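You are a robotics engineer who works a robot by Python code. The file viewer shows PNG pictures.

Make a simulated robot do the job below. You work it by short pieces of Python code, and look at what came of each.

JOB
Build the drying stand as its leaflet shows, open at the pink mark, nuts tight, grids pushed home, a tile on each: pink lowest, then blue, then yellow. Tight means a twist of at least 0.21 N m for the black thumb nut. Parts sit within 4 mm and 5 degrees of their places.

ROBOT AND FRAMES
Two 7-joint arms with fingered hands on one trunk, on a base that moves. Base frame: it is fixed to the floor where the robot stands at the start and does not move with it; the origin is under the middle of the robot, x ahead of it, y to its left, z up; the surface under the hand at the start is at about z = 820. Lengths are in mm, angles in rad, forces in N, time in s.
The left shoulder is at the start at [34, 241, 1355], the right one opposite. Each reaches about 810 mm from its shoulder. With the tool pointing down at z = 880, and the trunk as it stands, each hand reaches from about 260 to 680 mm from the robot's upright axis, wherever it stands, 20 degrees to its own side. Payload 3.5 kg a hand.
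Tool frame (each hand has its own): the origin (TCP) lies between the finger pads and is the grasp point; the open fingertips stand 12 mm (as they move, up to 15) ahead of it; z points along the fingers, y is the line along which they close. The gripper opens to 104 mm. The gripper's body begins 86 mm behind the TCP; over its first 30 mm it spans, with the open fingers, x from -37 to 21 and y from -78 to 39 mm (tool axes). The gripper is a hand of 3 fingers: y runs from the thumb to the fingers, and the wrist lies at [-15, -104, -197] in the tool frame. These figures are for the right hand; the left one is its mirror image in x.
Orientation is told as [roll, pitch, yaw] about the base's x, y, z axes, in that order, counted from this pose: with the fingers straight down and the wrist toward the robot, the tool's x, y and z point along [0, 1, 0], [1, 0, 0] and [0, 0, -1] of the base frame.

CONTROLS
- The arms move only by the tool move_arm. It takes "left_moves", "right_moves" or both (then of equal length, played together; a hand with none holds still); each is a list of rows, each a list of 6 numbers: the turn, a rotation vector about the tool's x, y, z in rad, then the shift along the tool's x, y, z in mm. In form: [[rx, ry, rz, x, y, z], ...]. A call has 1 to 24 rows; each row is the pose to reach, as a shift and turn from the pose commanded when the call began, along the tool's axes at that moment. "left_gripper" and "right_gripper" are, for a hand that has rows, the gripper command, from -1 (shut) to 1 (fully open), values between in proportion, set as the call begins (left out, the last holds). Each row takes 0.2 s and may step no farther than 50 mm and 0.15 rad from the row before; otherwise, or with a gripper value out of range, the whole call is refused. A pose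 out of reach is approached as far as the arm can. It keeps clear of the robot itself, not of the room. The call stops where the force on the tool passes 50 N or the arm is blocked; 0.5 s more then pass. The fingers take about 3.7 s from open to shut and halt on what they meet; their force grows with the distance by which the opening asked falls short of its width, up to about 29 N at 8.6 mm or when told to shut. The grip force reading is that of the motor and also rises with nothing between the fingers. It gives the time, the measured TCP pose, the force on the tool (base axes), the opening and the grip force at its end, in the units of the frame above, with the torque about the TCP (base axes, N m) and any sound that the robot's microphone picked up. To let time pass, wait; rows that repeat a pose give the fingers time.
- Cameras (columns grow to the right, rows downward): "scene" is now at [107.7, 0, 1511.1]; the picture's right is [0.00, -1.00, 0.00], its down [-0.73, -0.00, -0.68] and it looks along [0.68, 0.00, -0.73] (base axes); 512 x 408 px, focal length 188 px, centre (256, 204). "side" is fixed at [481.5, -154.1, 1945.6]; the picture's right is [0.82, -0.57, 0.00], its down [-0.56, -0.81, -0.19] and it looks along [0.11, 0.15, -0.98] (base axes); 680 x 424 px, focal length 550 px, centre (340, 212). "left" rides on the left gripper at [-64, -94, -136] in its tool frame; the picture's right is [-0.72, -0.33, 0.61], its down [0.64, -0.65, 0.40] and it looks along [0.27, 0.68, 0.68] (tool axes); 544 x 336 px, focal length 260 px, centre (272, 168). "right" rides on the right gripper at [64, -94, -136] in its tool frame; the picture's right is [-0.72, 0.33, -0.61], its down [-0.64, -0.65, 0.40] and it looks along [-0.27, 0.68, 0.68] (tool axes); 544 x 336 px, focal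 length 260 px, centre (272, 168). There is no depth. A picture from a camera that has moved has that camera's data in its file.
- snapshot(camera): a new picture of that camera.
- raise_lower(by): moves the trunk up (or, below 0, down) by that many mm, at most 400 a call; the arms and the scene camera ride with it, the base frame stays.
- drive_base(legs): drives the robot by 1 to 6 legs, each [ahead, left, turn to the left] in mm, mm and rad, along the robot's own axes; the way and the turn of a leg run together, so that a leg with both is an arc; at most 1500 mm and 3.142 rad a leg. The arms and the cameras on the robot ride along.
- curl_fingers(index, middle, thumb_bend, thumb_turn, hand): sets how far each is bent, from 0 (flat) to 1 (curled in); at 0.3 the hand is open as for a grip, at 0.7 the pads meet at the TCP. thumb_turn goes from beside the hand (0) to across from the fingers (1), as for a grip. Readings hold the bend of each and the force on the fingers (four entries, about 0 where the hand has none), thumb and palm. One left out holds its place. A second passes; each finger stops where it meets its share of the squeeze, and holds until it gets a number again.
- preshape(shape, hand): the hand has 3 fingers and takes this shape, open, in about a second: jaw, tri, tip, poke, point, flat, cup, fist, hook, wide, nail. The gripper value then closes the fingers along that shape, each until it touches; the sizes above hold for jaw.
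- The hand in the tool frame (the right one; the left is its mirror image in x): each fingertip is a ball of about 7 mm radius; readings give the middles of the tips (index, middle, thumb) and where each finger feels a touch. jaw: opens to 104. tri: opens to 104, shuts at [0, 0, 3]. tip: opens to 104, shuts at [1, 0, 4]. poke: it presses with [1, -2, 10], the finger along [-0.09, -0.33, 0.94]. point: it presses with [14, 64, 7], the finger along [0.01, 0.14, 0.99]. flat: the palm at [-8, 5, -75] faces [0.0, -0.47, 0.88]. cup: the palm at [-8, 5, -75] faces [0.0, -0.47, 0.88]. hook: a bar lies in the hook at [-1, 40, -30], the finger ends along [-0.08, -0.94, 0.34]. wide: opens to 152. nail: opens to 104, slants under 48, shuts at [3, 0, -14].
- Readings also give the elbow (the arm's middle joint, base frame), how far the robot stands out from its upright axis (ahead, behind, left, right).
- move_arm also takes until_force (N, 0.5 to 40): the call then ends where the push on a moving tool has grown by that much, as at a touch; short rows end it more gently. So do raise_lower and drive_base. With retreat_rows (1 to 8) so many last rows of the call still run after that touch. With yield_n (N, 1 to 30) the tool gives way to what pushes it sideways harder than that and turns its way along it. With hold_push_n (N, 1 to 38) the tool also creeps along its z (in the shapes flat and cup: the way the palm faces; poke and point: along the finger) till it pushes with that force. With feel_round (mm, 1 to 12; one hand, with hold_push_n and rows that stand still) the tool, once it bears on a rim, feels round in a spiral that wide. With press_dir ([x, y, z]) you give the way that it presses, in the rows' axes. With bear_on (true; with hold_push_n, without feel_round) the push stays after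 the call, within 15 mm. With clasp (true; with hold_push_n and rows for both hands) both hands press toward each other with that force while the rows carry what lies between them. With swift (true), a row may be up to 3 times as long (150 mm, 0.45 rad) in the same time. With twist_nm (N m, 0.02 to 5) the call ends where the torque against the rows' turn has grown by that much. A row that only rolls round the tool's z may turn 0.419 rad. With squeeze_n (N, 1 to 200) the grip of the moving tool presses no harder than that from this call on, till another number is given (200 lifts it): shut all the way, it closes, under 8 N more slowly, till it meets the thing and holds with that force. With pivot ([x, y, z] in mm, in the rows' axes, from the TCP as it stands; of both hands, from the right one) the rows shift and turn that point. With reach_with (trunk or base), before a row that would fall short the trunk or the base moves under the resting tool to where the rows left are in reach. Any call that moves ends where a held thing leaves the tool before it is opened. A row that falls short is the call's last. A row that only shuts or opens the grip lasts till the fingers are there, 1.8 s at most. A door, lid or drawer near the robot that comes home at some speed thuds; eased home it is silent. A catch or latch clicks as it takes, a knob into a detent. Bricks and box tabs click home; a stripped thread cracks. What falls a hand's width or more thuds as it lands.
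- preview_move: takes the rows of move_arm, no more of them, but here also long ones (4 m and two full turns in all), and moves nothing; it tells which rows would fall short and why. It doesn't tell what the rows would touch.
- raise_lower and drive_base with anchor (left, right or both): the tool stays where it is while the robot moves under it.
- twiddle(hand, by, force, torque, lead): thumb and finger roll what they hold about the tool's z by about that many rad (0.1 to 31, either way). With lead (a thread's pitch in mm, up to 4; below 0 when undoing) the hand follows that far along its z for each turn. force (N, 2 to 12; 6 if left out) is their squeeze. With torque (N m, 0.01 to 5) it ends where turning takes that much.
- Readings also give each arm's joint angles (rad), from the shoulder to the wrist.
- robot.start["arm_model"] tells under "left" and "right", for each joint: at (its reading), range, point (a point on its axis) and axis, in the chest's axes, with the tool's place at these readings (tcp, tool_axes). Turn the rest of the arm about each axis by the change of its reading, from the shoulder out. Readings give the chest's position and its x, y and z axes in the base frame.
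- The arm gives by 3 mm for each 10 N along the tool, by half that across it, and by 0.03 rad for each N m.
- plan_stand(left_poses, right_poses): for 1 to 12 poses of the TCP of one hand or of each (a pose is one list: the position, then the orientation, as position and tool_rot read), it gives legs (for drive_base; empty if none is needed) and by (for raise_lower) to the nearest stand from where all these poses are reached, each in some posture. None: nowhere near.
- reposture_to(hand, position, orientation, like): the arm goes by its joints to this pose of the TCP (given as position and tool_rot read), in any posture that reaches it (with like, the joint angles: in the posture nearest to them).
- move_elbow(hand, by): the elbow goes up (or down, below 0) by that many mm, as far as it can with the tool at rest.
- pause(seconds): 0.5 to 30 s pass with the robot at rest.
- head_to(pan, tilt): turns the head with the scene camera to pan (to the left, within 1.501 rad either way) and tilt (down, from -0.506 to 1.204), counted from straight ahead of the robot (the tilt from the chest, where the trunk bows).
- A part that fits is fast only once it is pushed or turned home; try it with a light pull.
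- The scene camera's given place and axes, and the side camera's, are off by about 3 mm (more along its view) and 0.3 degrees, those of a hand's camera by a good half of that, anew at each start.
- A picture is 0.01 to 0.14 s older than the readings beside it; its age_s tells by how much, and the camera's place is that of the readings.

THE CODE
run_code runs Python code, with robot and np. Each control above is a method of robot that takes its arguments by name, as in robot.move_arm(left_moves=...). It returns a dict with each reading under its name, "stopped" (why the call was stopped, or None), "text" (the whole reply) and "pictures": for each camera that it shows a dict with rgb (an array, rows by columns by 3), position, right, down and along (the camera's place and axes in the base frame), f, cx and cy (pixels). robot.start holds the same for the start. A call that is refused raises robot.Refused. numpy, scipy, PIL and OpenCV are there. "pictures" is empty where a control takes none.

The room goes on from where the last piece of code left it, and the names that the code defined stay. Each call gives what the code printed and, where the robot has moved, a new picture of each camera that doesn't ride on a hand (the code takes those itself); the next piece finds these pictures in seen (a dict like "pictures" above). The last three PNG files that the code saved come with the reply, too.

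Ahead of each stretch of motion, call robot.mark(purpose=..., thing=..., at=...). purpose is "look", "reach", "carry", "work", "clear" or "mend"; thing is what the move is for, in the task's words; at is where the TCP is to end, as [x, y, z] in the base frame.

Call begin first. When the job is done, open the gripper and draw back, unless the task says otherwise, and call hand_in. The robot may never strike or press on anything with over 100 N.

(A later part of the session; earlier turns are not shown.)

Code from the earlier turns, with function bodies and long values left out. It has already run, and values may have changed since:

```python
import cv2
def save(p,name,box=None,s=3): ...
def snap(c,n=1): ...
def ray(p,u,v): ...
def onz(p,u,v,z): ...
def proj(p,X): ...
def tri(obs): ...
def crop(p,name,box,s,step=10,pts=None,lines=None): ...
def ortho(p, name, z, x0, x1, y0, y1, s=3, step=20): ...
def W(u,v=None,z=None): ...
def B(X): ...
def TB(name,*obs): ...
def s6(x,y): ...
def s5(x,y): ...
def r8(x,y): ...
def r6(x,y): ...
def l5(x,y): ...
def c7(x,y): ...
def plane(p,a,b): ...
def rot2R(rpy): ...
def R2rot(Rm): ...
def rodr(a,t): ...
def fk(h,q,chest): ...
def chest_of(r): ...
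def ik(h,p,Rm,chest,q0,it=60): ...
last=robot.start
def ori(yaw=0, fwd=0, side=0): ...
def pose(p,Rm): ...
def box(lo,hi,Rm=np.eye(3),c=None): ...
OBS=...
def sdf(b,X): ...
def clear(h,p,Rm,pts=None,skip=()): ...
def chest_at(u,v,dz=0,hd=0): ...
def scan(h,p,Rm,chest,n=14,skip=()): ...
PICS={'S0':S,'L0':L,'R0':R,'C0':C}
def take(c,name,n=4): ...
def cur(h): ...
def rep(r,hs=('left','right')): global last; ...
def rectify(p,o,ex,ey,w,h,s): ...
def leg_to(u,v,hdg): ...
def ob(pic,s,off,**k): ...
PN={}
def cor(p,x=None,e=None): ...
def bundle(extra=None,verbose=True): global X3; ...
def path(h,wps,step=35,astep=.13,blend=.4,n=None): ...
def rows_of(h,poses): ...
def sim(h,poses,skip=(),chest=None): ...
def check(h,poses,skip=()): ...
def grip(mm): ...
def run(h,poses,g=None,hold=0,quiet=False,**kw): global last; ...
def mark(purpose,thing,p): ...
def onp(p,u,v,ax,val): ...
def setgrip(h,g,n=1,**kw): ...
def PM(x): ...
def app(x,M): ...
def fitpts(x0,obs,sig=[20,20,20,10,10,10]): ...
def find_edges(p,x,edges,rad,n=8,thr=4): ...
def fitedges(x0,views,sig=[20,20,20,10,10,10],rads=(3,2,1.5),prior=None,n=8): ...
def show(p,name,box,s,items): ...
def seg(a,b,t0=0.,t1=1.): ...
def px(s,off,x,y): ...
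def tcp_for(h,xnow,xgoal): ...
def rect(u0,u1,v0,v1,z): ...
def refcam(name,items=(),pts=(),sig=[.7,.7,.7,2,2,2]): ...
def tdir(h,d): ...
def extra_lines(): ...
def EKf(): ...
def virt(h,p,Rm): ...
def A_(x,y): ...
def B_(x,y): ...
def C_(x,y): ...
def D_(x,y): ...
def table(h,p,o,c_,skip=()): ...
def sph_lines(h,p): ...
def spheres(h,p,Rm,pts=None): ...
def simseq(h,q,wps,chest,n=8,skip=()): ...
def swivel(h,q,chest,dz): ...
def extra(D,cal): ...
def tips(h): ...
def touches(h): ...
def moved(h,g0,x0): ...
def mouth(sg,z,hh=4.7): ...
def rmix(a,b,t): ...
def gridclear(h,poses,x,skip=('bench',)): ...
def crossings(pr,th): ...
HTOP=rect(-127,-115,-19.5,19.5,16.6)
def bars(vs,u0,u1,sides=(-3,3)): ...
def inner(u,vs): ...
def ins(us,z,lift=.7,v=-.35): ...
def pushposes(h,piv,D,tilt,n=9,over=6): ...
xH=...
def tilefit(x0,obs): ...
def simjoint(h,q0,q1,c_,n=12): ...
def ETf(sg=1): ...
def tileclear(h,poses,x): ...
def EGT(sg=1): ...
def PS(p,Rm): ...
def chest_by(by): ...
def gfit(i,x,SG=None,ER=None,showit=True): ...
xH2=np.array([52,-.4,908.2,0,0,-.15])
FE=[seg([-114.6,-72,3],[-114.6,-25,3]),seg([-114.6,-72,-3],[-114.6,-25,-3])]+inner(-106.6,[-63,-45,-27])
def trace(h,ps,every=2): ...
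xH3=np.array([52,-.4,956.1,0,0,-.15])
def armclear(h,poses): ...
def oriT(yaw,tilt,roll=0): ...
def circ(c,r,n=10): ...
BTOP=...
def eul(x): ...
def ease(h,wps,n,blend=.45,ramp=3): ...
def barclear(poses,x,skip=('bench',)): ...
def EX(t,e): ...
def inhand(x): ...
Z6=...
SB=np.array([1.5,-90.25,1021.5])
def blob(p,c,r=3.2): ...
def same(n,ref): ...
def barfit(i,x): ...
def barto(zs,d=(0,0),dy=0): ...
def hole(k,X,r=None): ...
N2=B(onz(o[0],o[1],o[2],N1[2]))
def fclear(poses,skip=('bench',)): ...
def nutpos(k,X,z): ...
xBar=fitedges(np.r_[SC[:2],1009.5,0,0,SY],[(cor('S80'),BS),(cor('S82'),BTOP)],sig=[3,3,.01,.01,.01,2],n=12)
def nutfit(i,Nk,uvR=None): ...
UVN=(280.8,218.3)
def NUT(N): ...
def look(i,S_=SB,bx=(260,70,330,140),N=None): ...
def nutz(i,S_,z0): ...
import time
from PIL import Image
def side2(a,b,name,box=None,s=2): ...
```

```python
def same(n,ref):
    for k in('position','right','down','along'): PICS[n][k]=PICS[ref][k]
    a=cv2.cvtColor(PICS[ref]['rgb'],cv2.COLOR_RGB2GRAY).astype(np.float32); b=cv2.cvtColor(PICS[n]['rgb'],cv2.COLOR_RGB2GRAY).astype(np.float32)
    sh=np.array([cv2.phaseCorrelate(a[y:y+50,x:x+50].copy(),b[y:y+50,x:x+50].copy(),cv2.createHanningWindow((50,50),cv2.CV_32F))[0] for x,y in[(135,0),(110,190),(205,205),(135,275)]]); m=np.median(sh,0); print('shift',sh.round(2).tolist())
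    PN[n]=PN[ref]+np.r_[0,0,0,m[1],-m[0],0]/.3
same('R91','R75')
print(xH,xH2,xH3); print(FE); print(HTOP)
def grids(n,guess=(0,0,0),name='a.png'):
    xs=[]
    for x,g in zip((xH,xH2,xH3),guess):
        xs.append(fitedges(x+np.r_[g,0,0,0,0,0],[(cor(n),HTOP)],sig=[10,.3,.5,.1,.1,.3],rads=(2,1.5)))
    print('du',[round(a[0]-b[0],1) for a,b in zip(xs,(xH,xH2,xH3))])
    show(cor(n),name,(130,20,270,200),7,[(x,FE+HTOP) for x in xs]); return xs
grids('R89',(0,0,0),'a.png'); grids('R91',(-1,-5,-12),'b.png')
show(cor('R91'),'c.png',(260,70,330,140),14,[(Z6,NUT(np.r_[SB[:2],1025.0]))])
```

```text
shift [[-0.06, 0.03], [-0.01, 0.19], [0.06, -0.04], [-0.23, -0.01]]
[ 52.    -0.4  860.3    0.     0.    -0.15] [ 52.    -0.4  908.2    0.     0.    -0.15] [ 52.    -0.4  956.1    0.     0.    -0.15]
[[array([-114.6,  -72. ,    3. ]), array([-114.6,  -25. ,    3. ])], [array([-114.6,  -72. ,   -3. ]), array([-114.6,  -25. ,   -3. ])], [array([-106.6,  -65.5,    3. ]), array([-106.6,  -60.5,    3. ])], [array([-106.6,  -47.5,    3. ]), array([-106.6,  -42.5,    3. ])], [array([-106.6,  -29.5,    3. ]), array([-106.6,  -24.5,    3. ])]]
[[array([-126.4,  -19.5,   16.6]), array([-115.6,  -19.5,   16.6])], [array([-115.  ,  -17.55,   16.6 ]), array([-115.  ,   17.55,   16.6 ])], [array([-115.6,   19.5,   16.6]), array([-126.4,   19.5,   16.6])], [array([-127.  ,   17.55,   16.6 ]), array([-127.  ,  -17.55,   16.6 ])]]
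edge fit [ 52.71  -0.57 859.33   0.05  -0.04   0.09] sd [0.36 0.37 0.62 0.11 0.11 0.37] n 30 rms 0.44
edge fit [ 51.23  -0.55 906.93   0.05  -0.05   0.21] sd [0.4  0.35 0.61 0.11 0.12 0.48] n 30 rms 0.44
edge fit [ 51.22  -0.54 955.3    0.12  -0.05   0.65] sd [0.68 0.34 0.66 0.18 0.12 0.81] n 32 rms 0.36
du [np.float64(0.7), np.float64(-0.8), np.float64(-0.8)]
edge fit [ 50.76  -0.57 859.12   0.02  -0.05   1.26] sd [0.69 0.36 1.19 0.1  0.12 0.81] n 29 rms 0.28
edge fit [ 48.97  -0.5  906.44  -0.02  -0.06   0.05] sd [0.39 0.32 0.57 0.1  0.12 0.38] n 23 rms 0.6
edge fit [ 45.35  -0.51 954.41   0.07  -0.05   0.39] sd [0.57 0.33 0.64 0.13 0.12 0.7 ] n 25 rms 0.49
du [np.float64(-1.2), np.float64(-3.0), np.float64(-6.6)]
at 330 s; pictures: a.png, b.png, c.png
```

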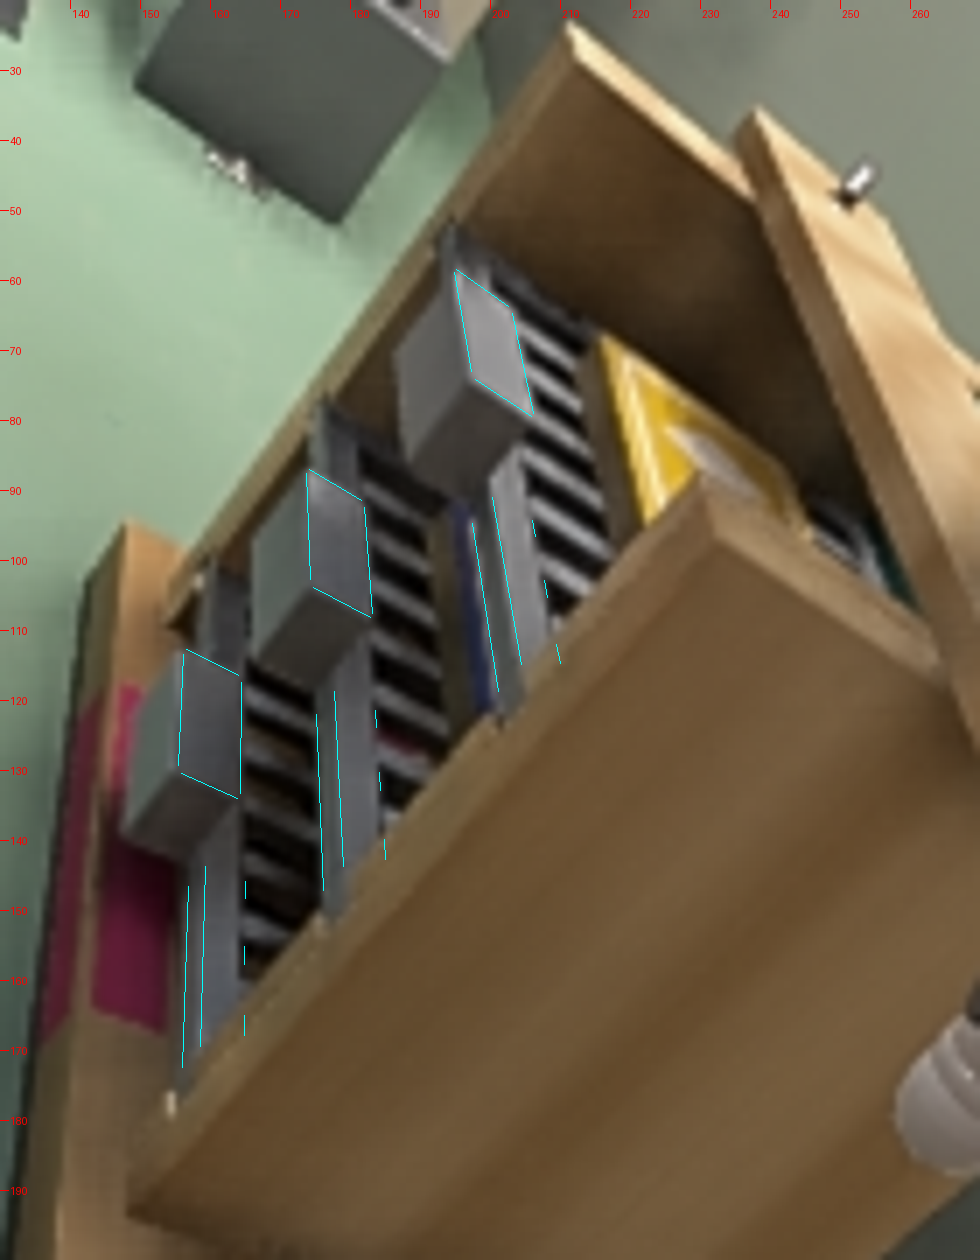

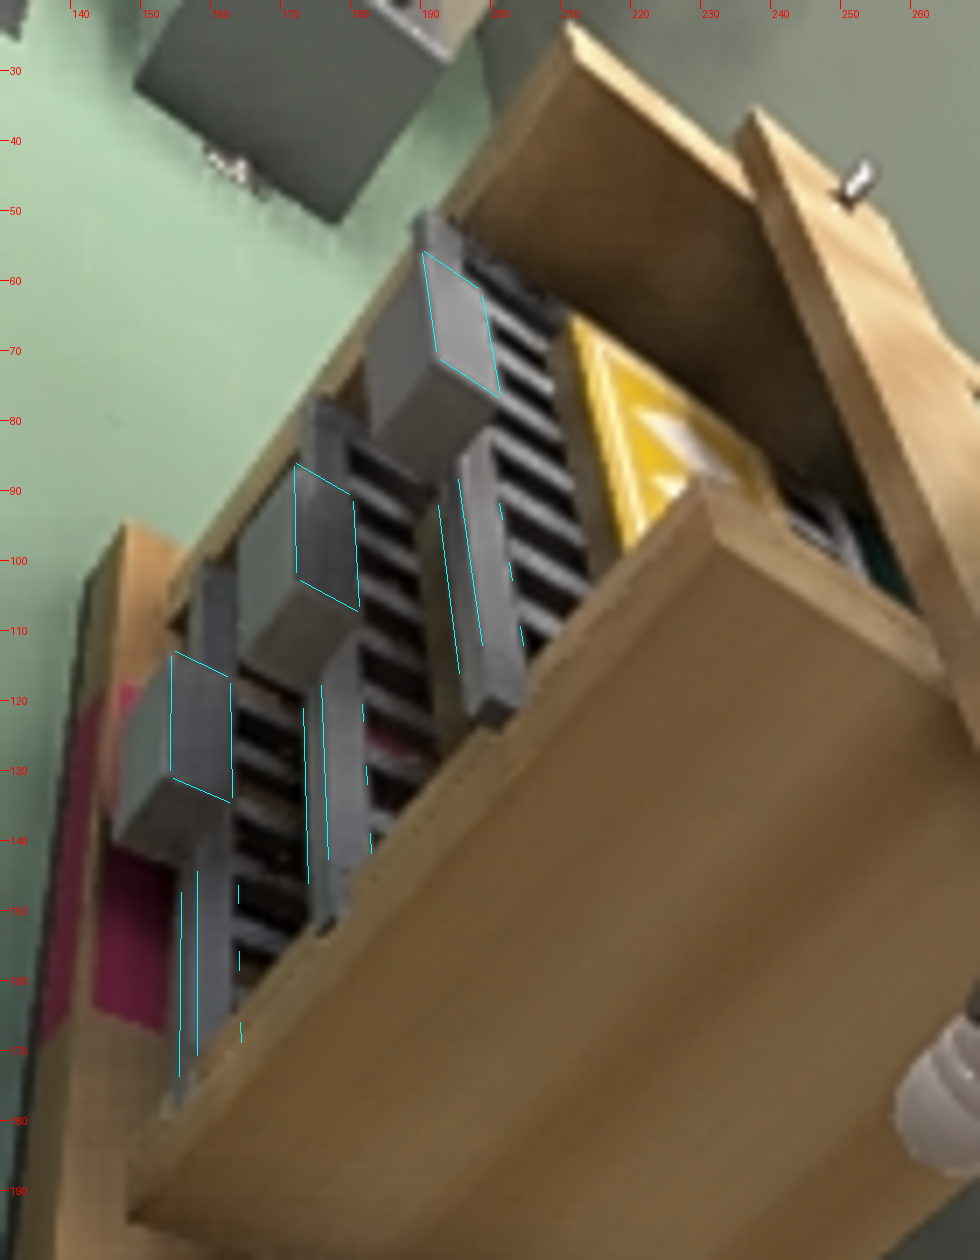

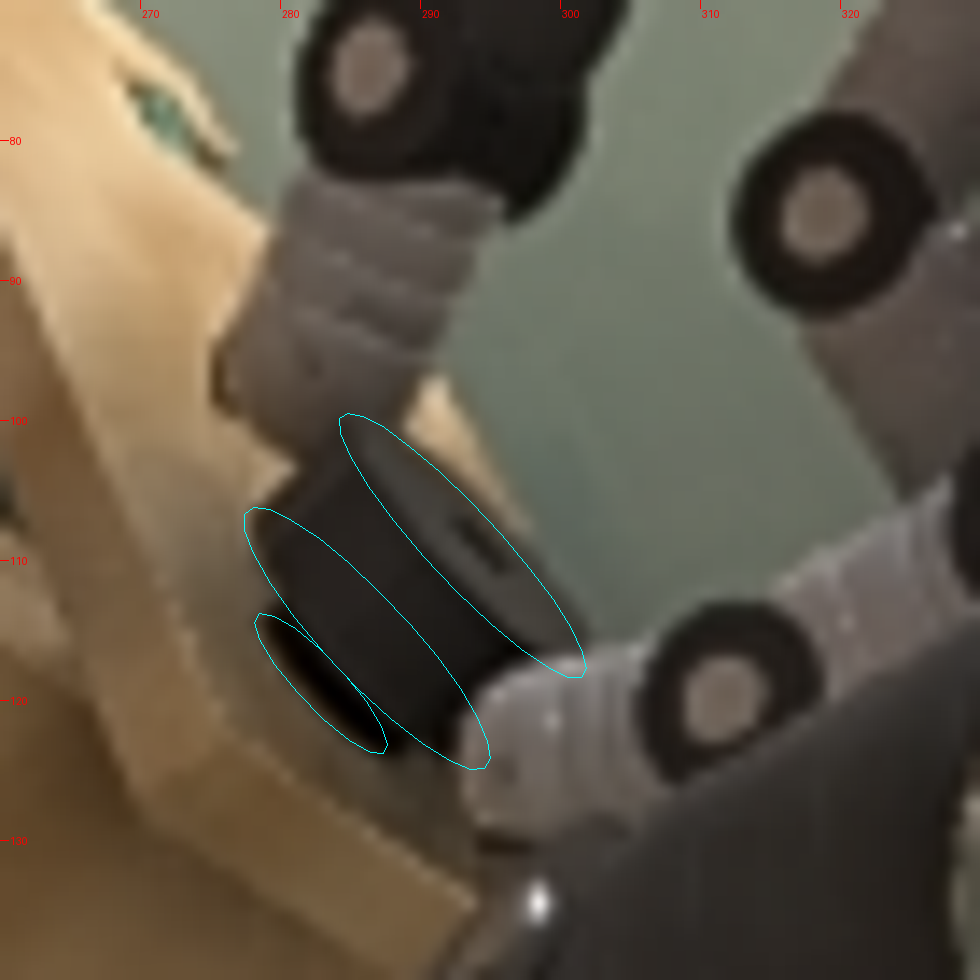

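```python
print(last['text'][:1500])
P_,R_=cur('left')
Nn=np.r_[SB[:2],1025.2]
X=nutpos('L91',Nn,1025.2); print('nut by left cam',X,'tool',R_.T@(W(X)-P_))
print(tips('left'))
show(cor('L91'),'a.png',(200,130,360,290),6,[(Z6,NUT(X))])
```

```text
time: 329.6
left_position: [714.9, -87.4, 1027.3]
left_tool_rot: [-0.003, -0.006, -0.851]
left_contact_force: [-0.1, 0.3, -0.1]
left_mean force: [0.01, -0.55, 0.0]
left_torque: [-0.02, -0.01, 0.03]
left_finger_gap: 29.0
left_grasp_force: 0.0
left_shape: tip
left_bend: [0.58, 0.95, 0.63, 1.0]
left_finger forces: [0.0, 0.0, 0.1, 0.0, 0.0, 0.1]
left_fingertips: [[-9.6, 22.2, 4.1], [8.3, -3.0, -50.3], [7.7, -20.1, 3.0]]
left_joint angles: [1.367, -0.016, -1.264, 1.073, 1.197, -1.047, -0.035]
left_elbow: [450.8, 185.3, 1200.2]
right_position: [687.2, -223.8, 988.8]
right_tool_rot: [0.0, -0.354, 1.275]
right_contact_force: [0.7, -0.5, 0.2]
right_mean force: [0.0, -0.02, 0.07]
right_torque: [-0.02, 0.02, -0.01]
right_finger_gap: 55.6
right_grasp_force: 0.1
right_shape: jaw
right_bend: [0.49, 0.49, 0.49, 1.0]
right_finger forces: [0.0, 0.1, 0.1, 0.0, 0.0, 0.0]
right_fingertips: [[6.4, 33.7, 4.5], [-10.9, 35.5, 3.6], [1.2, -36.4, 3.0]]
right_joint angles: [0.862, 1.105, -0.984, 1.672, 2.026, -0.726, -1.0]
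right_elbow: [422.8, -537.1, 1177.2]
trunk travel left (down, up): [-371.0, 383.0]
robot x, y, heading: [159.6, -84.4, 0.195]
stands out: [587.0, 240.0, 299.0, 570.0]
chest position: [184.8, -78.2, 1276.4]
chest axes: [[0.9775, 0.196, -0.0778], [-0.1966, 0.9805, 0.0], [0.0763, 0.0153, 0.997]]
head pan, tilt: [0.0, 0.822]
fingers rolled: 19.478
strokes: 30
nut by left cam [   3.4   -92.02 1025.2 ] tool [2.03 5.4  2.13]
[[   1.73 -112.4  1023.36]
 [   4.61  -81.27 1077.56]
 [  -4.43  -67.11 1024.16]]
at 330 s; pictures: a.png
```

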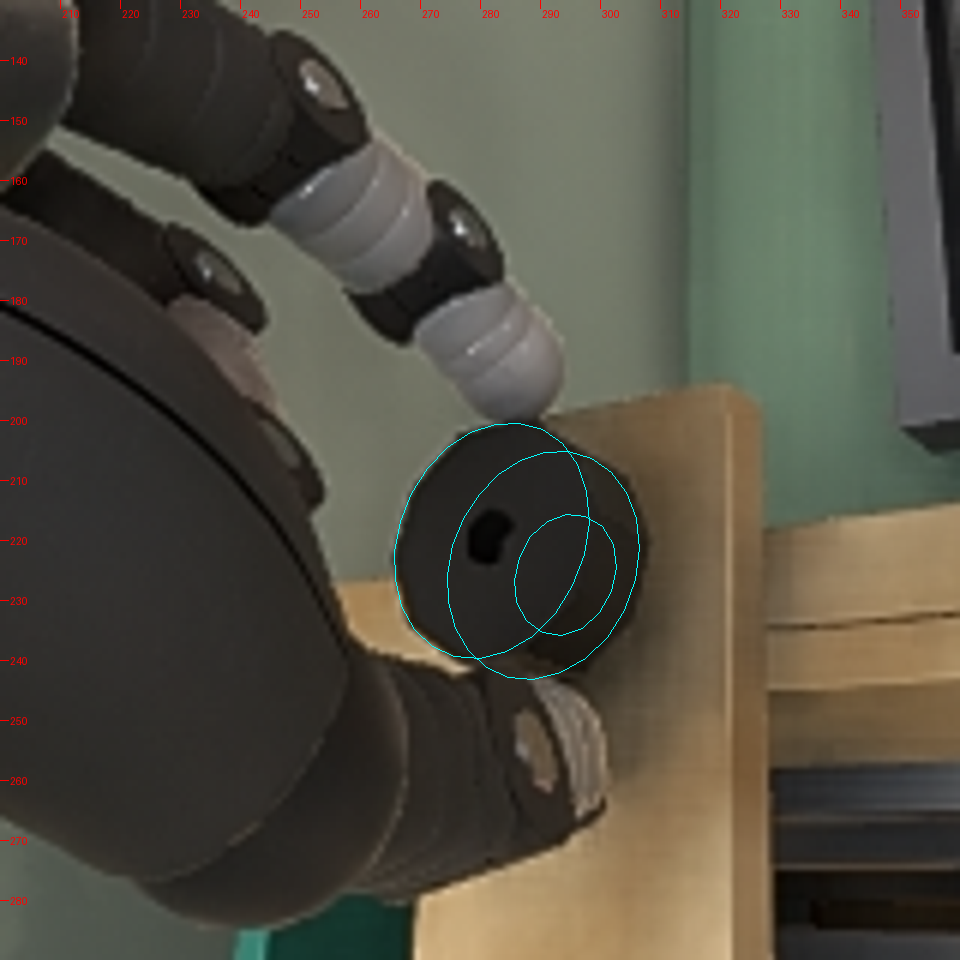

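```python
T_=tips('left')
def ball(p,X,r=7):
    return [np.array([W(X)+r*(np.cos(a)*p['right']+np.sin(a)*p['down']) for a in np.linspace(0,2*np.pi,25)])]
pR=cor('R91'); crop(pR,'a.png',(260,70,330,140),14,10,lines=ball(pR,T_[0])+ball(pR,T_[2]))
pL=cor('L91'); crop(pL,'b.png',(200,130,360,290),6,10,lines=ball(pL,T_[0])+ball(pL,T_[2])+[W(app(xBar,e)) for e in BTOP])
oL=hole('L91',X); oR=hole('R91',Nn,r=4); print(oL[1:],oR[1:],UVN)
TB('nut',oL,oR)
refcam('L91',[(xBar,BTOP)],sig=[2,2,2,2,2,2]); oL=hole('L91',Nn); TB('nut',oL,oR)
print(B(cor('L91')['position'])-B(cor(PICS['L91'])['position']))
```

```text
(np.float64(281.327397260274), np.float64(219.5330696507814)) (np.float64(293.8762655703504), np.float64(116.89129901208811)) (280.8, 218.3)
nut [   7.25  -93.97 1019.75] [array([0.3, 0.1]), array([ 0.2, -0. ])]
cam L91 [ 0.47  0.69  0.86 -0.13 -0.28 -1.01] n 8 rms 0.67
nut [   7.23  -93.64 1019.48] [array([-0.1, -0.1]), array([-0.1, -0. ])]
[ 0.28  0.17 -1.15]
at 330 s; pictures: a.png, b.png
```

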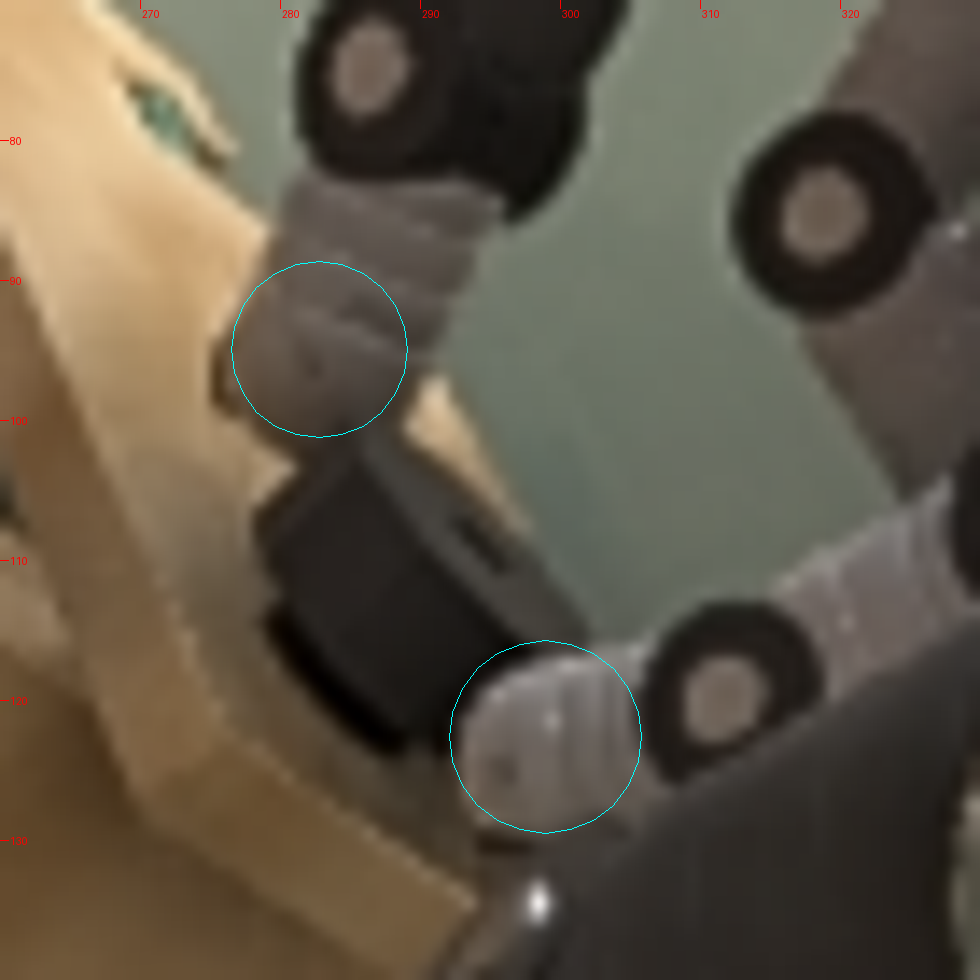

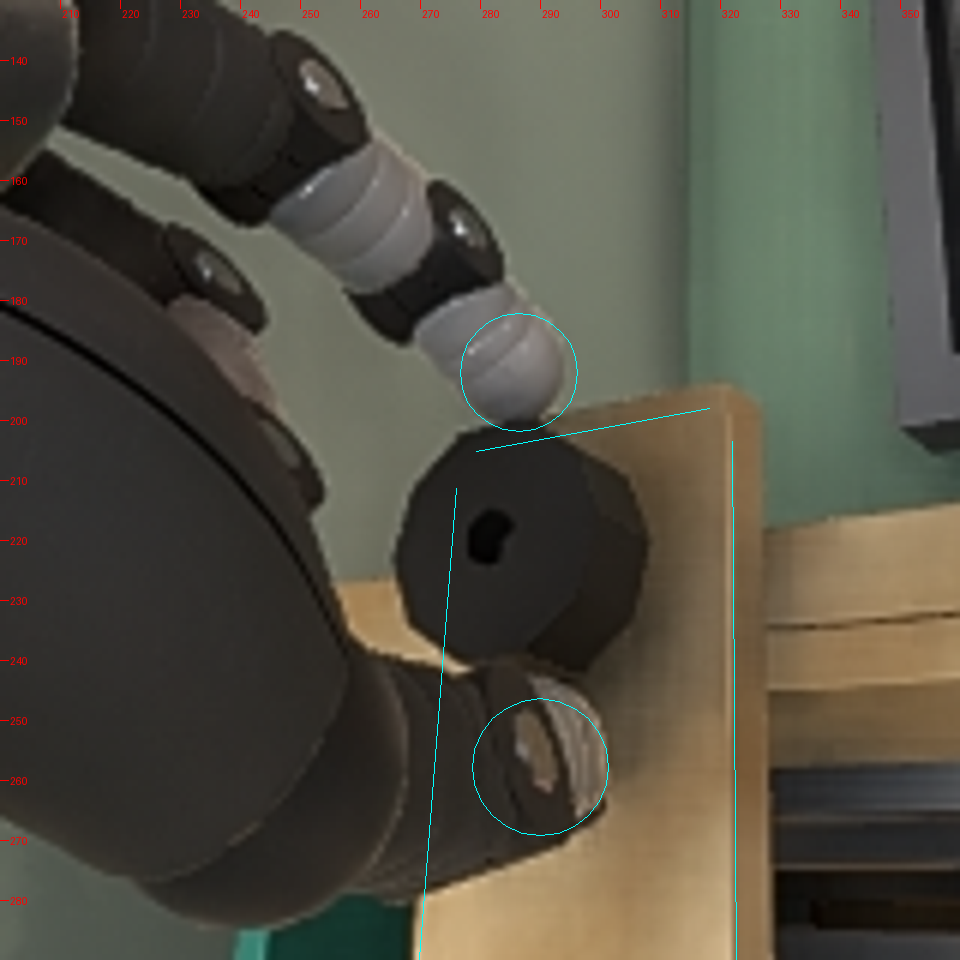

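```python
oR=(cor('R91'),294.3,108.7); Xn=TB('nut',oL,oR)
PNs=PN.pop('L91'); 
# nut in tool frame from its image size/hole with refined camera
pc=cor(PICS['L91'],None,PNs); p0=cor(PICS['L91'])
Mc=np.stack([pc['right'],pc['down'],pc['along']],1); M0=np.stack([p0['right'],p0['down'],p0['along']],1)
Xh=p0['position']+M0@(Mc.T@(W(Xn)-pc['position'])); print('tool',R_.T@(Xh-P_), B(Xh))
Rn=ori(-32,0,0); eT=np.array([0,1.4,-1.3]); pT=B(Xh-Rn@eT); print(pT)
ps=path('left',[(pT,Rn)]); print(len(ps)); check('left',ps,skip=('studB','bar')); print(fclear(ps)); armclear('left',ps)
```

```text
nut [   1.89  -90.92 1026.23] [array([0.2, 0.1]), array([ 0.1, -0. ])]
tool [ 0.93  3.74 -0.04] [   1.62  -91.12 1027.36]
[   0.43  -90.38 1026.06]
5
left rows 5 worst (57, 'wall', 'h3', 4) ikerr 0.0 q [ 1.38 -0.04 -1.35  1.2   0.84 -1.17  0.69] elbow [-208.33  225.49 1201.3 ]
preview: every row is in reach
left fingertips at the last pose, as now bent (base frame): [[735.0, -105.0, 1021.0], [718.0, -81.0, 1076.0], [702.0, -75.0, 1023.0]]
(5.6, 'bar', 4)
arm clear (107, 'h3', 'h3', 0)
at 330 s; pictures: scene, side
```

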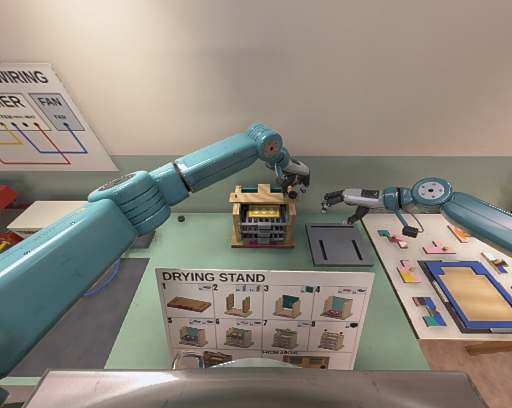

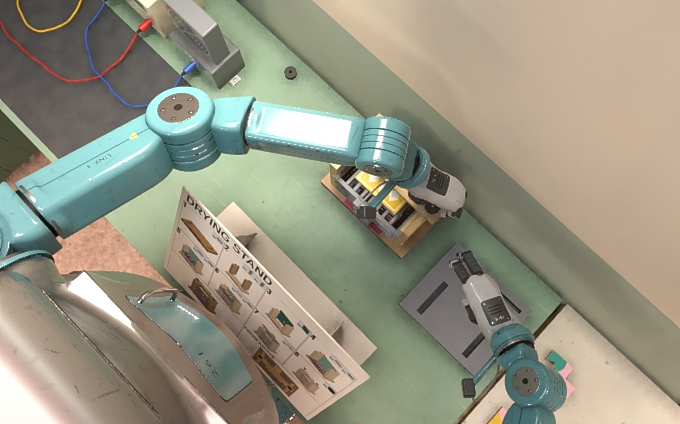

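```python
pT=np.array([0.4,-90.2,1025.0])
mark('work','black thumb nut',pT)
ps=path('left',[(pT,Rn)]); run('left',ps)
last=robot.twiddle(hand='left',by=10,force=8,torque=0.3,lead=1.0); rep(last,('left',)); print(last['stopped']); print(last['text'][-300:])
look(92,N=np.r_[SB[:2],1025.0])
```

```text
t 331.1 stopped None chest [-519.15   24.2  1276.  ] []
  left tcp [   0.52  -89.17 1024.6 ] rpy [  0.21   0.01 -31.82] F [-0.37  0.18 -0.4 ] T [-0.01 -0.01  0.03] gap 32.1 gf 0.1 ff [0.0, 0.0, 0.1, 0.0, 0.0, 0.0]
    q [1.391, -0.035, -1.368, 1.204, 0.85, -1.159, 0.705] elbow [-208.77  224.69 1205.5 ] clear (57, 'wall', 'h3')
t 391.7 stopped the twist at the wrist rose to the torque asked for chest [-519.29   24.02 1276.5 ] []
  left tcp [   1.91  -91.39 1026.  ] rpy [ -0.17   0.03 -11.31] F [-1.04  0.41  0.9 ] T [-0.01  0.02 -0.02] gap 43.0 gf 0.1 ff [0.0, 0.0, 0.0, 0.0, 0.0, 0.0]
    q [1.494, -0.11, -1.532, 1.171, 0.822, -1.272, 1.171] elbow [-206.53  206.2  1229.3 ] clear (57, 'wall', 'h3')
the twist at the wrist rose to the torque asked for
195]
stands out: [598.0, 240.0, 298.0, 571.0]
chest position: [184.7, -78.3, 1276.5]
chest axes: [[0.9775, 0.1961, -0.0776], [-0.1966, 0.9805, 0.0001], [0.0761, 0.0151, 0.997]]
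head pan, tilt: [0.0, 0.822]
fingers rolled: 9.547
strokes: 17
stopped: the twist at the wrist rose to the torque asked for
shift [[0.09, 0.04], [0.2, 0.23], [0.14, -0.22], [-0.08, -0.02]]
at 392 s; pictures: scene, side, a.png, b.png
```

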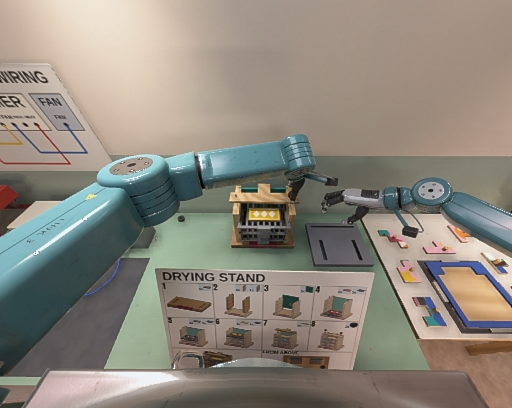

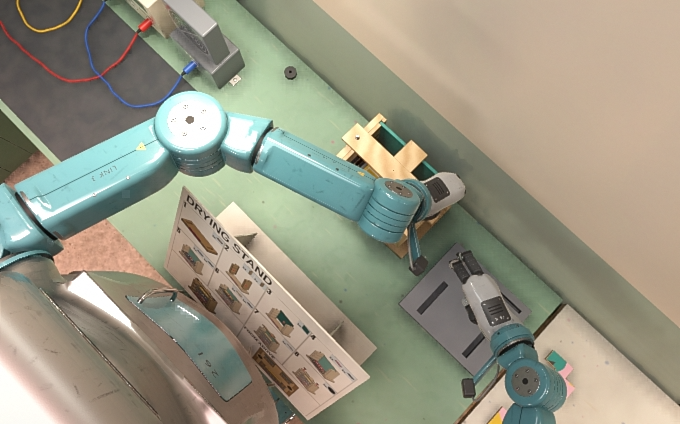

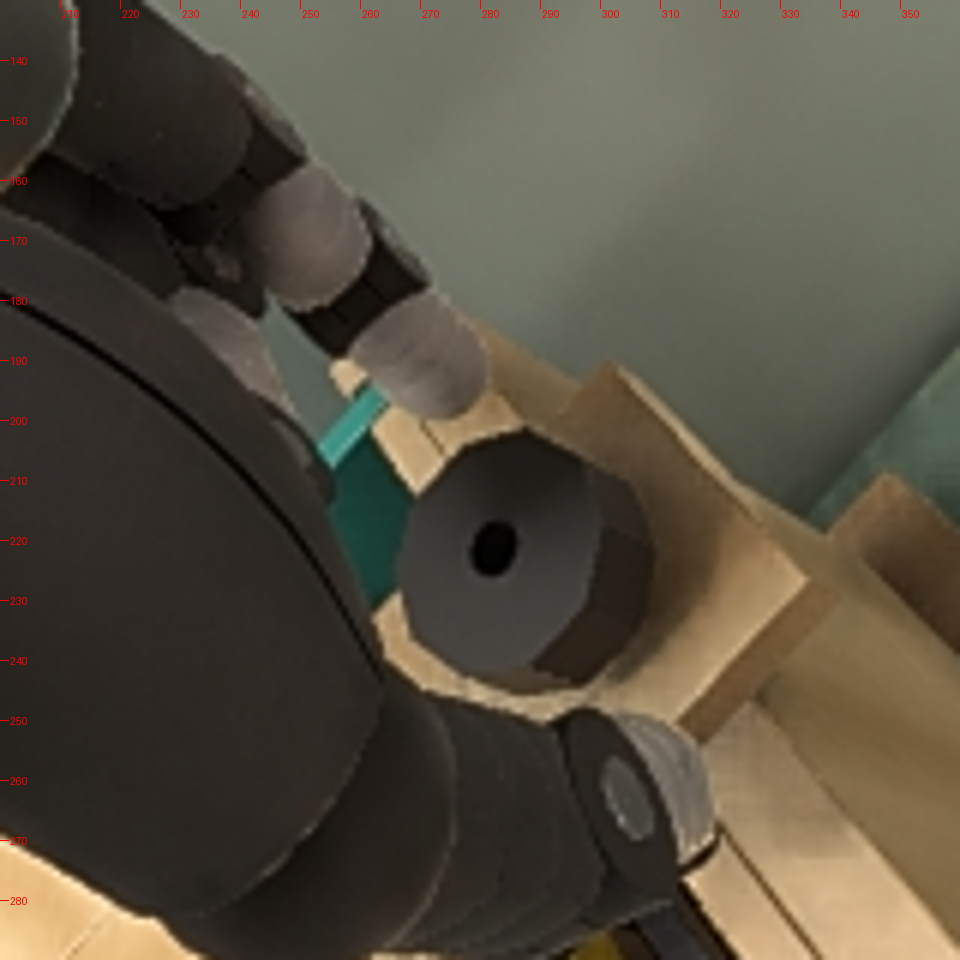

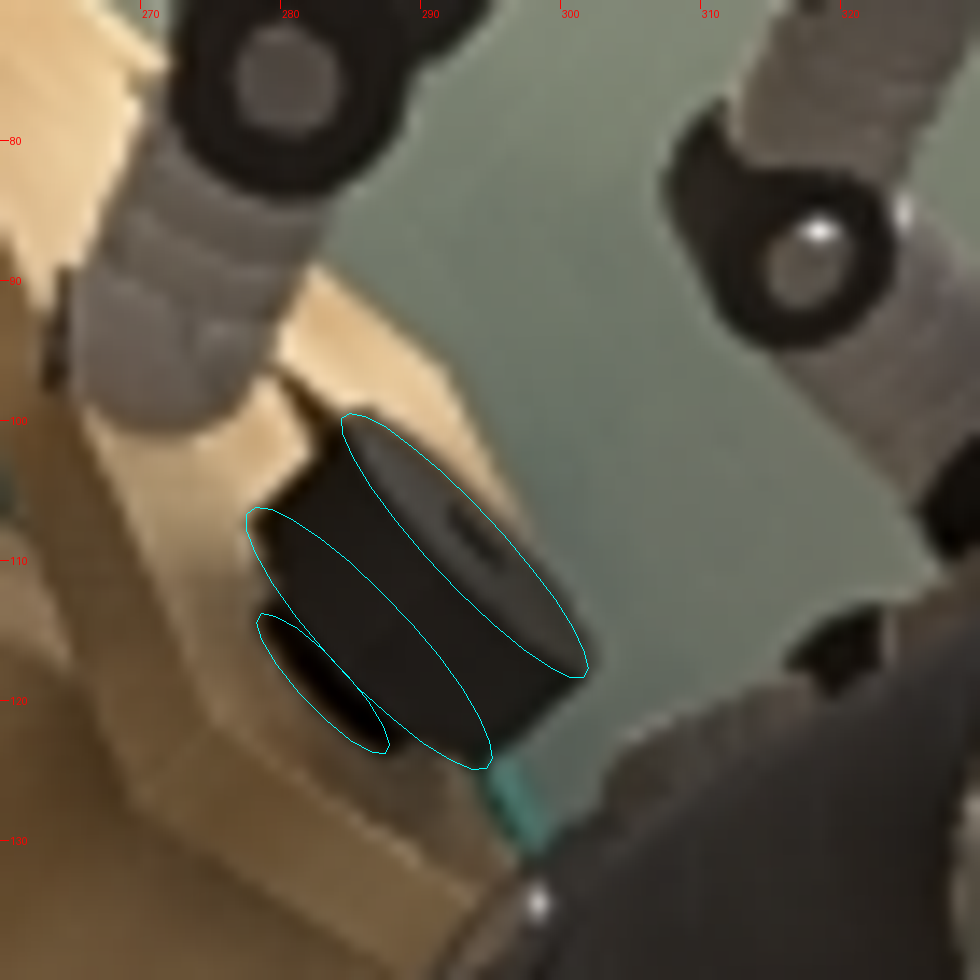

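```python
print(last['text'][:700]); print([k for k in last.keys()])
grids('R92',(-2,-5,-9),'a.png')
print(N2, cur('left')[0], B(cur('left')[0]))
print(OBS.keys())
```

```text
time: 391.7
left_position: [718.4, -89.8, 1026.0]
left_tool_rot: [-0.003, 0.0, -0.001]
left_contact_force: [-1.1, 0.2, 0.9]
left_torque: [-0.01, 0.02, -0.02]
left_finger_gap: 43.0
left_grasp_force: 0.1
left_shape: tip
left_bend: [0.52, 0.93, 0.53, 1.0]
left_finger forces: [0.0, 0.0, 0.0, 0.0, 0.0, 0.0]
left_fingertips: [[-0.5, 30.1, 3.9], [8.9, -4.6, -47.0], [0.5, -30.8, 3.8]]
left_joint angles: [1.494, -0.11, -1.532, 1.171, 0.822, -1.272, 1.171]
left_elbow: [455.9, 161.4, 1229.3]
right_position: [687.2, -224.0, 988.8]
right_tool_rot: [0.0, -0.354, 1.275]
right_contact_force: [-0.7, -0.5, 0.6]
right_torque: [0.03, 0.0, -0.01]
right_finger_gap: 55.6
right_grasp_force: 0.1
right_shape: jaw
rig
['stopped', 'text', 'time', 'left_position', 'left_tool_rot', 'left_contact_force', 'left_torque', 'left_finger_gap', 'left_grasp_force', 'left_shape', 'left_bend', 'left_finger forces', 'left_fingertips', 'left_joint angles', 'left_elbow', 'right_position', 'right_tool_rot', 'right_contact_force', 'right_torque', 'right_finger_gap', 'right_grasp_force', 'right_shape', 'right_bend', 'right_finger forces', 'right_fingertips', 'right_joint angles', 'right_elbow', 'trunk travel left (down, up)', 'robot x, y, heading', 'stands out', 'chest position', 'chest axes', 'head pan, tilt', 'fingers rolled', 'strokes', 'pictures']
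edge fit [ 49.83  -0.61 859.69   0.07  -0.05   0.19] sd [0.41 0.4  0.64 0.14 0.11 0.43] n 31 rms 0.82
edge fit [ 44.85  -0.55 905.98   0.06  -0.05   0.09] sd [0.36 0.35 0.57 0.12 0.12 0.4 ] n 29 rms 0.34
edge fit [ 45.36  -0.44 953.77   0.    -0.03  -0.23] sd [0.35 0.3  0.38 0.1  0.1  0.3 ] n 32 rms 0.96
du [np.float64(-2.2), np.float64(-7.1), np.float64(-6.6)]
[ 55.68 332.47 835.71] [ 718.4  -89.8 1026. ] [   1.91  -91.39 1026.  ]
dict_keys(['leaflet', 'gusL', 'gusR', 'gusL2', 'gusR2', 'wall', 'bench', 'fan', 'rack', 'base', 'sideA', 'sideB', 'back', 'fanfoot', 'studA', 'studB', 'grid1', 'tile1', 'grid2', 'hand1', 'tile2', 'hand2', 'grid3', 'hand3', 'tile3', 'bar', 'tab'])
at 392 s; pictures: a.png
```

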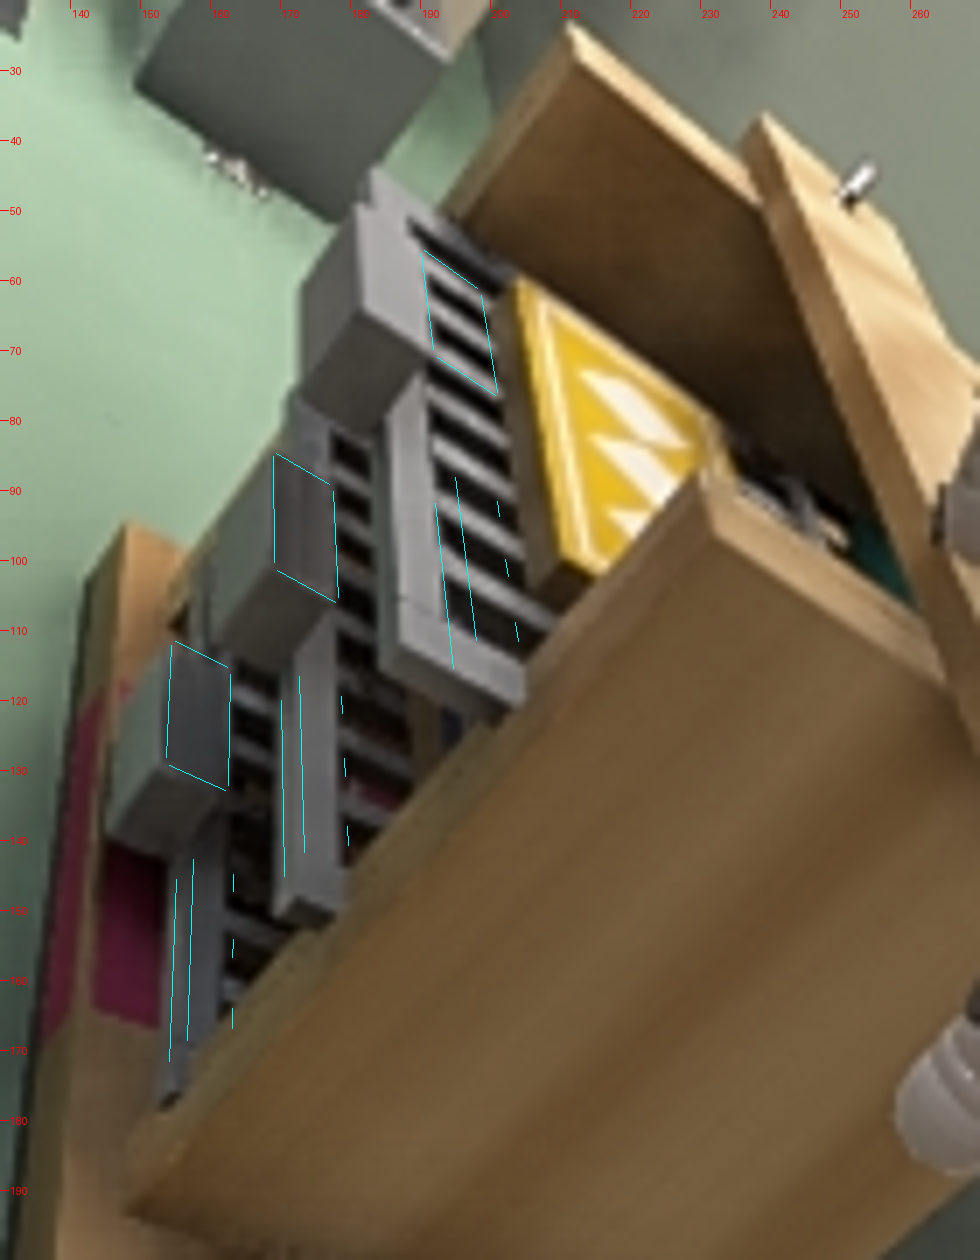

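```python
xs=grids('R92',(-2.5,-7,-20),'a.png')
R2=ori(60,0,0)
eG=np.array([0,0.3,-1.7])
pG=B(W(N2)-R2@eG); print(pG)
wps=[((0,-88,1075),ori(-11,0,0)),((20,200,1085),ori(35,0,0)),((40,330,1030),ori(58,0,0)),(pG+[-3,0,45],R2)]
ps=ease('left',wps,24); check('left',ps,skip=('studB',)); print(fclear(ps[2:])); Q=trace('left',ps); armclear('left',ps)
print(np.abs(np.diff([B(p) for p,_ in ps],axis=0)).max(0))
ps2=ps+[(W(pG+[0,0,z]),R2) for z in (30,15,0)]
trace('left',ps2,0); print(fclear(ps2[-4:])); sim('left',ps2,skip=('bench','studB'))
print([j['range'] for j in robot.start['arm_model']['left']['joints']] if 'joints' in robot.start['arm_model']['left'] else robot.start['arm_model']['left'].keys())
```

```text
edge fit [ 49.8   -0.58 859.76   0.06  -0.05   0.13] sd [0.38 0.37 0.58 0.12 0.11 0.39] n 32 rms 0.85
edge fit [ 44.85  -0.55 905.97   0.06  -0.05   0.08] sd [0.35 0.36 0.56 0.12 0.12 0.39] n 29 rms 0.34
edge fit [ 32.7   -0.53 954.4    0.07  -0.06   0.16] sd [0.37 0.34 0.49 0.13 0.13 0.44] n 29 rms 0.39
du [np.float64(-2.2), np.float64(-7.1), np.float64(-19.3)]
[ 55.53 332.21 834.01]
left rows 24 worst (21, 'wall', 'h3', 22) ikerr 0.1 q [ 1.25  0.49 -1.54  1.09  0.67 -1.39  1.84] elbow [-242.22  381.61 1166.44]
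preview: every row is in reach
left fingertips at the last pose, as now bent (base frame): [[693.0, 366.0, 878.0], [674.0, 336.0, 929.0], [674.0, 309.0, 879.0]]
(12.5, 'wall', 21)
[   2.  -91. 1030.] [ 1.5  -0.11 -1.53  1.17  0.83 -1.28  1.17] 0 [-206.  202. 1233.] (57, 'wall', 'h3')
[   1.  -83. 1069.] [ 1.57 -0.09 -1.48  1.22  0.87 -1.35  1.17] 0 [-203.  210. 1253.] (58, 'wall', 'h3')
[   4.  -27. 1077.] [ 1.58  0.05 -1.48  1.37  0.86 -1.47  1.3 ] 0 [-198.  252. 1256.] (56, 'wall', 'h3')
[   8.   30. 1079.] [ 1.58  0.18 -1.47  1.49  0.85 -1.56  1.42] 0 [-199.  291. 1256.] (53, 'wall', 'h3')
[  12.   88. 1081.] [ 1.57  0.3  -1.46  1.57  0.85 -1.63  1.51] 0 [-204.  327. 1256.] (51, 'wall', 'h3')
[  16.  145. 1083.] [ 1.57  0.41 -1.45  1.62  0.85 -1.69  1.58] 0 [-213.  360. 1256.] (49, 'wall', 'h3')
[  22.  202. 1077.] [ 1.56  0.51 -1.45  1.62  0.85 -1.73  1.64] 0 [-224.  388. 1253.] (46, 'wall', 'h3')
[  29.  257. 1061.] [ 1.53  0.59 -1.45  1.58  0.83 -1.73  1.69] 0 [-235.  408. 1246.] (41, 'wall', 'h3')
[  37.  306. 1032.] [ 1.48  0.63 -1.46  1.49  0.8  -1.7   1.75] 0 [-243.  420. 1234.] (35, 'wall', 'h3')
[ 44. 330. 981.] [ 1.4   0.62 -1.49  1.37  0.75 -1.61  1.79] 0 [-245.  416. 1212.] (29, 'wall', 'h3')
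[ 49. 332. 924.] [ 1.31  0.56 -1.52  1.23  0.7  -1.49  1.83] 0 [-244.  400. 1187.] (24, 'wall', 'h3')
[ 52. 332. 883.] [ 1.25  0.5  -1.54  1.1   0.67 -1.4   1.84] 0 [-242.  384. 1168.] (21, 'wall', 'h3')
min [ 1.25 -0.11 -1.54  1.09  0.67 -1.73  1.16] max [ 1.58  0.63 -1.45  1.62  0.87 -1.28  1.84] maxstep [0.04 0.07 0.03 0.08 0.03 0.06 0.07]
arm clear (105, 'cam', 'h3', 0)
[ 4.11 28.78 28.77]
min [ 1.18 -0.11 -1.56  0.9   0.65 -1.73  1.16] max [ 1.58  0.63 -1.45  1.62  0.87 -1.27  1.84] maxstep [0.04 0.07 0.03 0.08 0.03 0.06 0.07]
(9.5, 'wall', 1)
left rows 27 worst (18, 'wall', 'h3', 24) ikerr 0.1 q [ 1.18  0.4  -1.56  0.9   0.65 -1.27  1.83] elbow [-241.71  356.32 1145.35]
dict_keys(['at', 'range', 'point', 'axis', 'slides', 'tcp', 'tool_axes'])
at 392 s; pictures: scene, side, a.png
```

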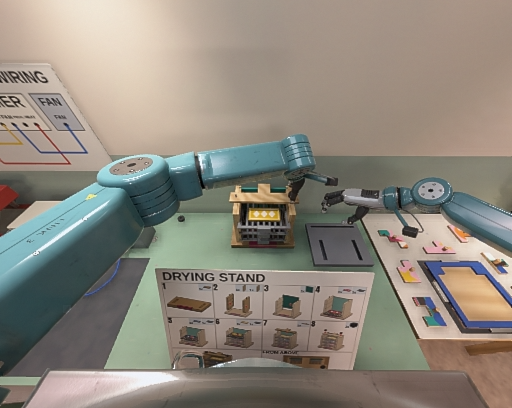

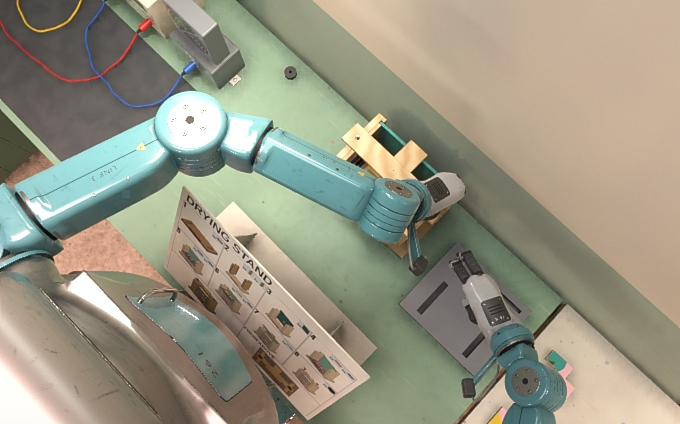

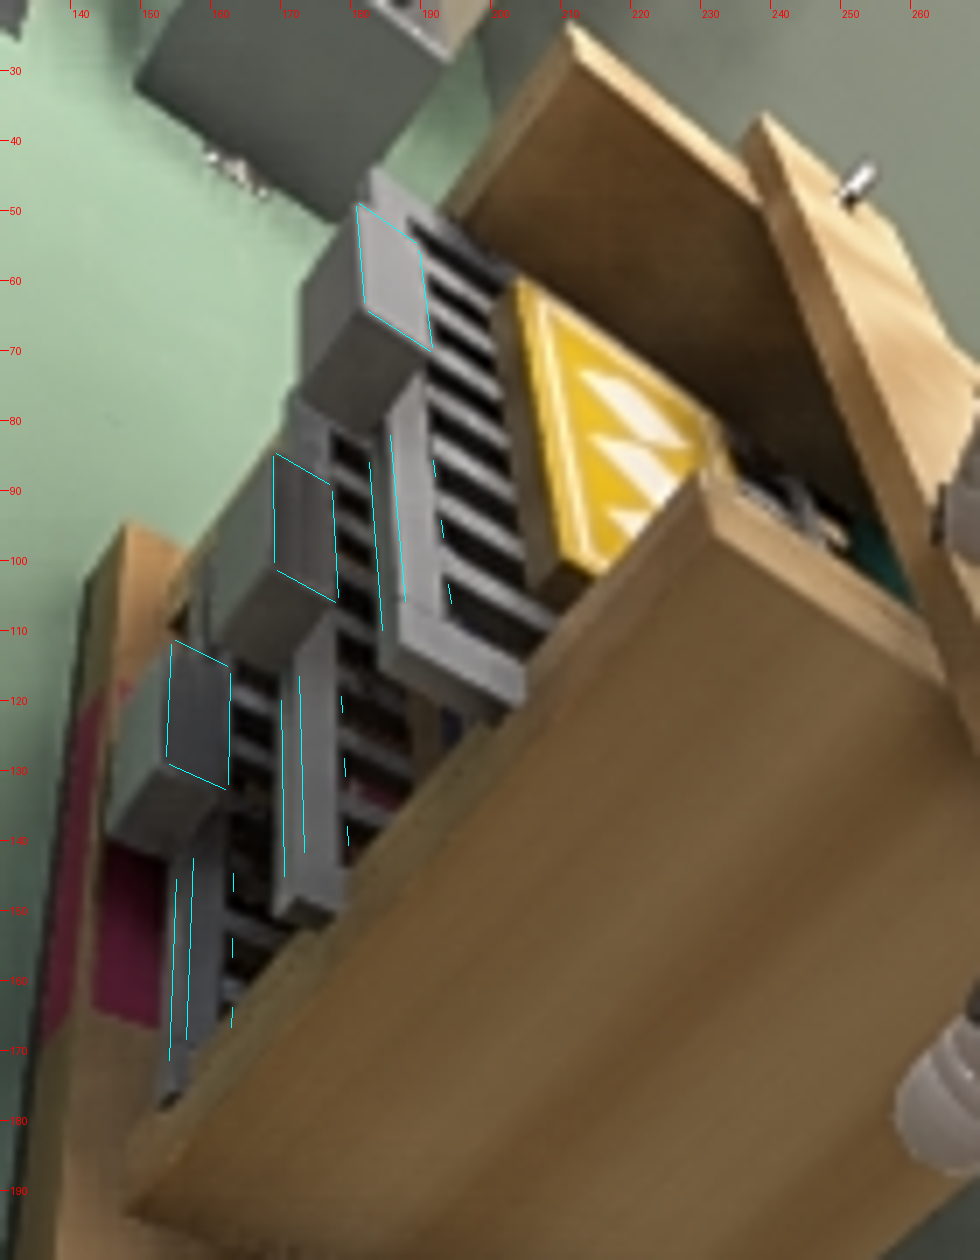

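```python
print(robot.start['arm_model']['left']['range'])
print(sim('left',ps2,skip=[k for k in OBS if k not in('leaflet','gusL','gusL2')]))
print(sim('left',ps2,skip=[k for k in OBS if k not in('fan','fanfoot')]))
mark('reach','black thumb nut',pG)
run('left',ps,g=grip(39))
take('left','L93'); X=nutpos('L93',N2,835.7); print(X)
show(cor('L93'),'a.png',(200,90,400,290),5,[(Z6,NUT(N2))])
```

```text
[[-1.15192, 2.96706], [-0.40143, 2.56563], [-2.56563, 2.56563], [0.03491, 2.51327], [-2.86234, 2.86234], [-2.00713, 2.00713], [-3.00197, 3.00197]]
left rows 27 worst (88, 'leaflet', 'upper', 26) ikerr 0.1 q [ 1.18  0.4  -1.56  0.9   0.65 -1.27  1.83] elbow [-241.71  356.32 1145.35]
(88, np.float64(0.05973805816918759))
left rows 27 worst (63, 'fanfoot', 'h3', 26) ikerr 0.1 q [ 1.18  0.4  -1.56  0.9   0.65 -1.27  1.83] elbow [-241.71  356.32 1145.35]
(63, np.float64(0.05973805816918759))
t 396.9 stopped None chest [-519.41   23.44 1278.4 ] []
  left tcp [ 51.15 333.47 881.5 ] rpy [ 0.22 -0.19 60.25] F [-0.1  -0.49  0.1 ] T [ 0.03 -0.02  0.01] gap 40.1 gf 0.0 ff [0.1, 0.1, 0.0, 0.0, 0.0, 0.1]
    q [1.243, 0.497, -1.538, 1.1, 0.663, -1.4, 1.847] elbow [-241.17  384.18 1169.3 ] clear (23, 'wall', 'h3')
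[ 55.57 332.58 835.7 ]
at 397 s; pictures: scene, side, a.png
```

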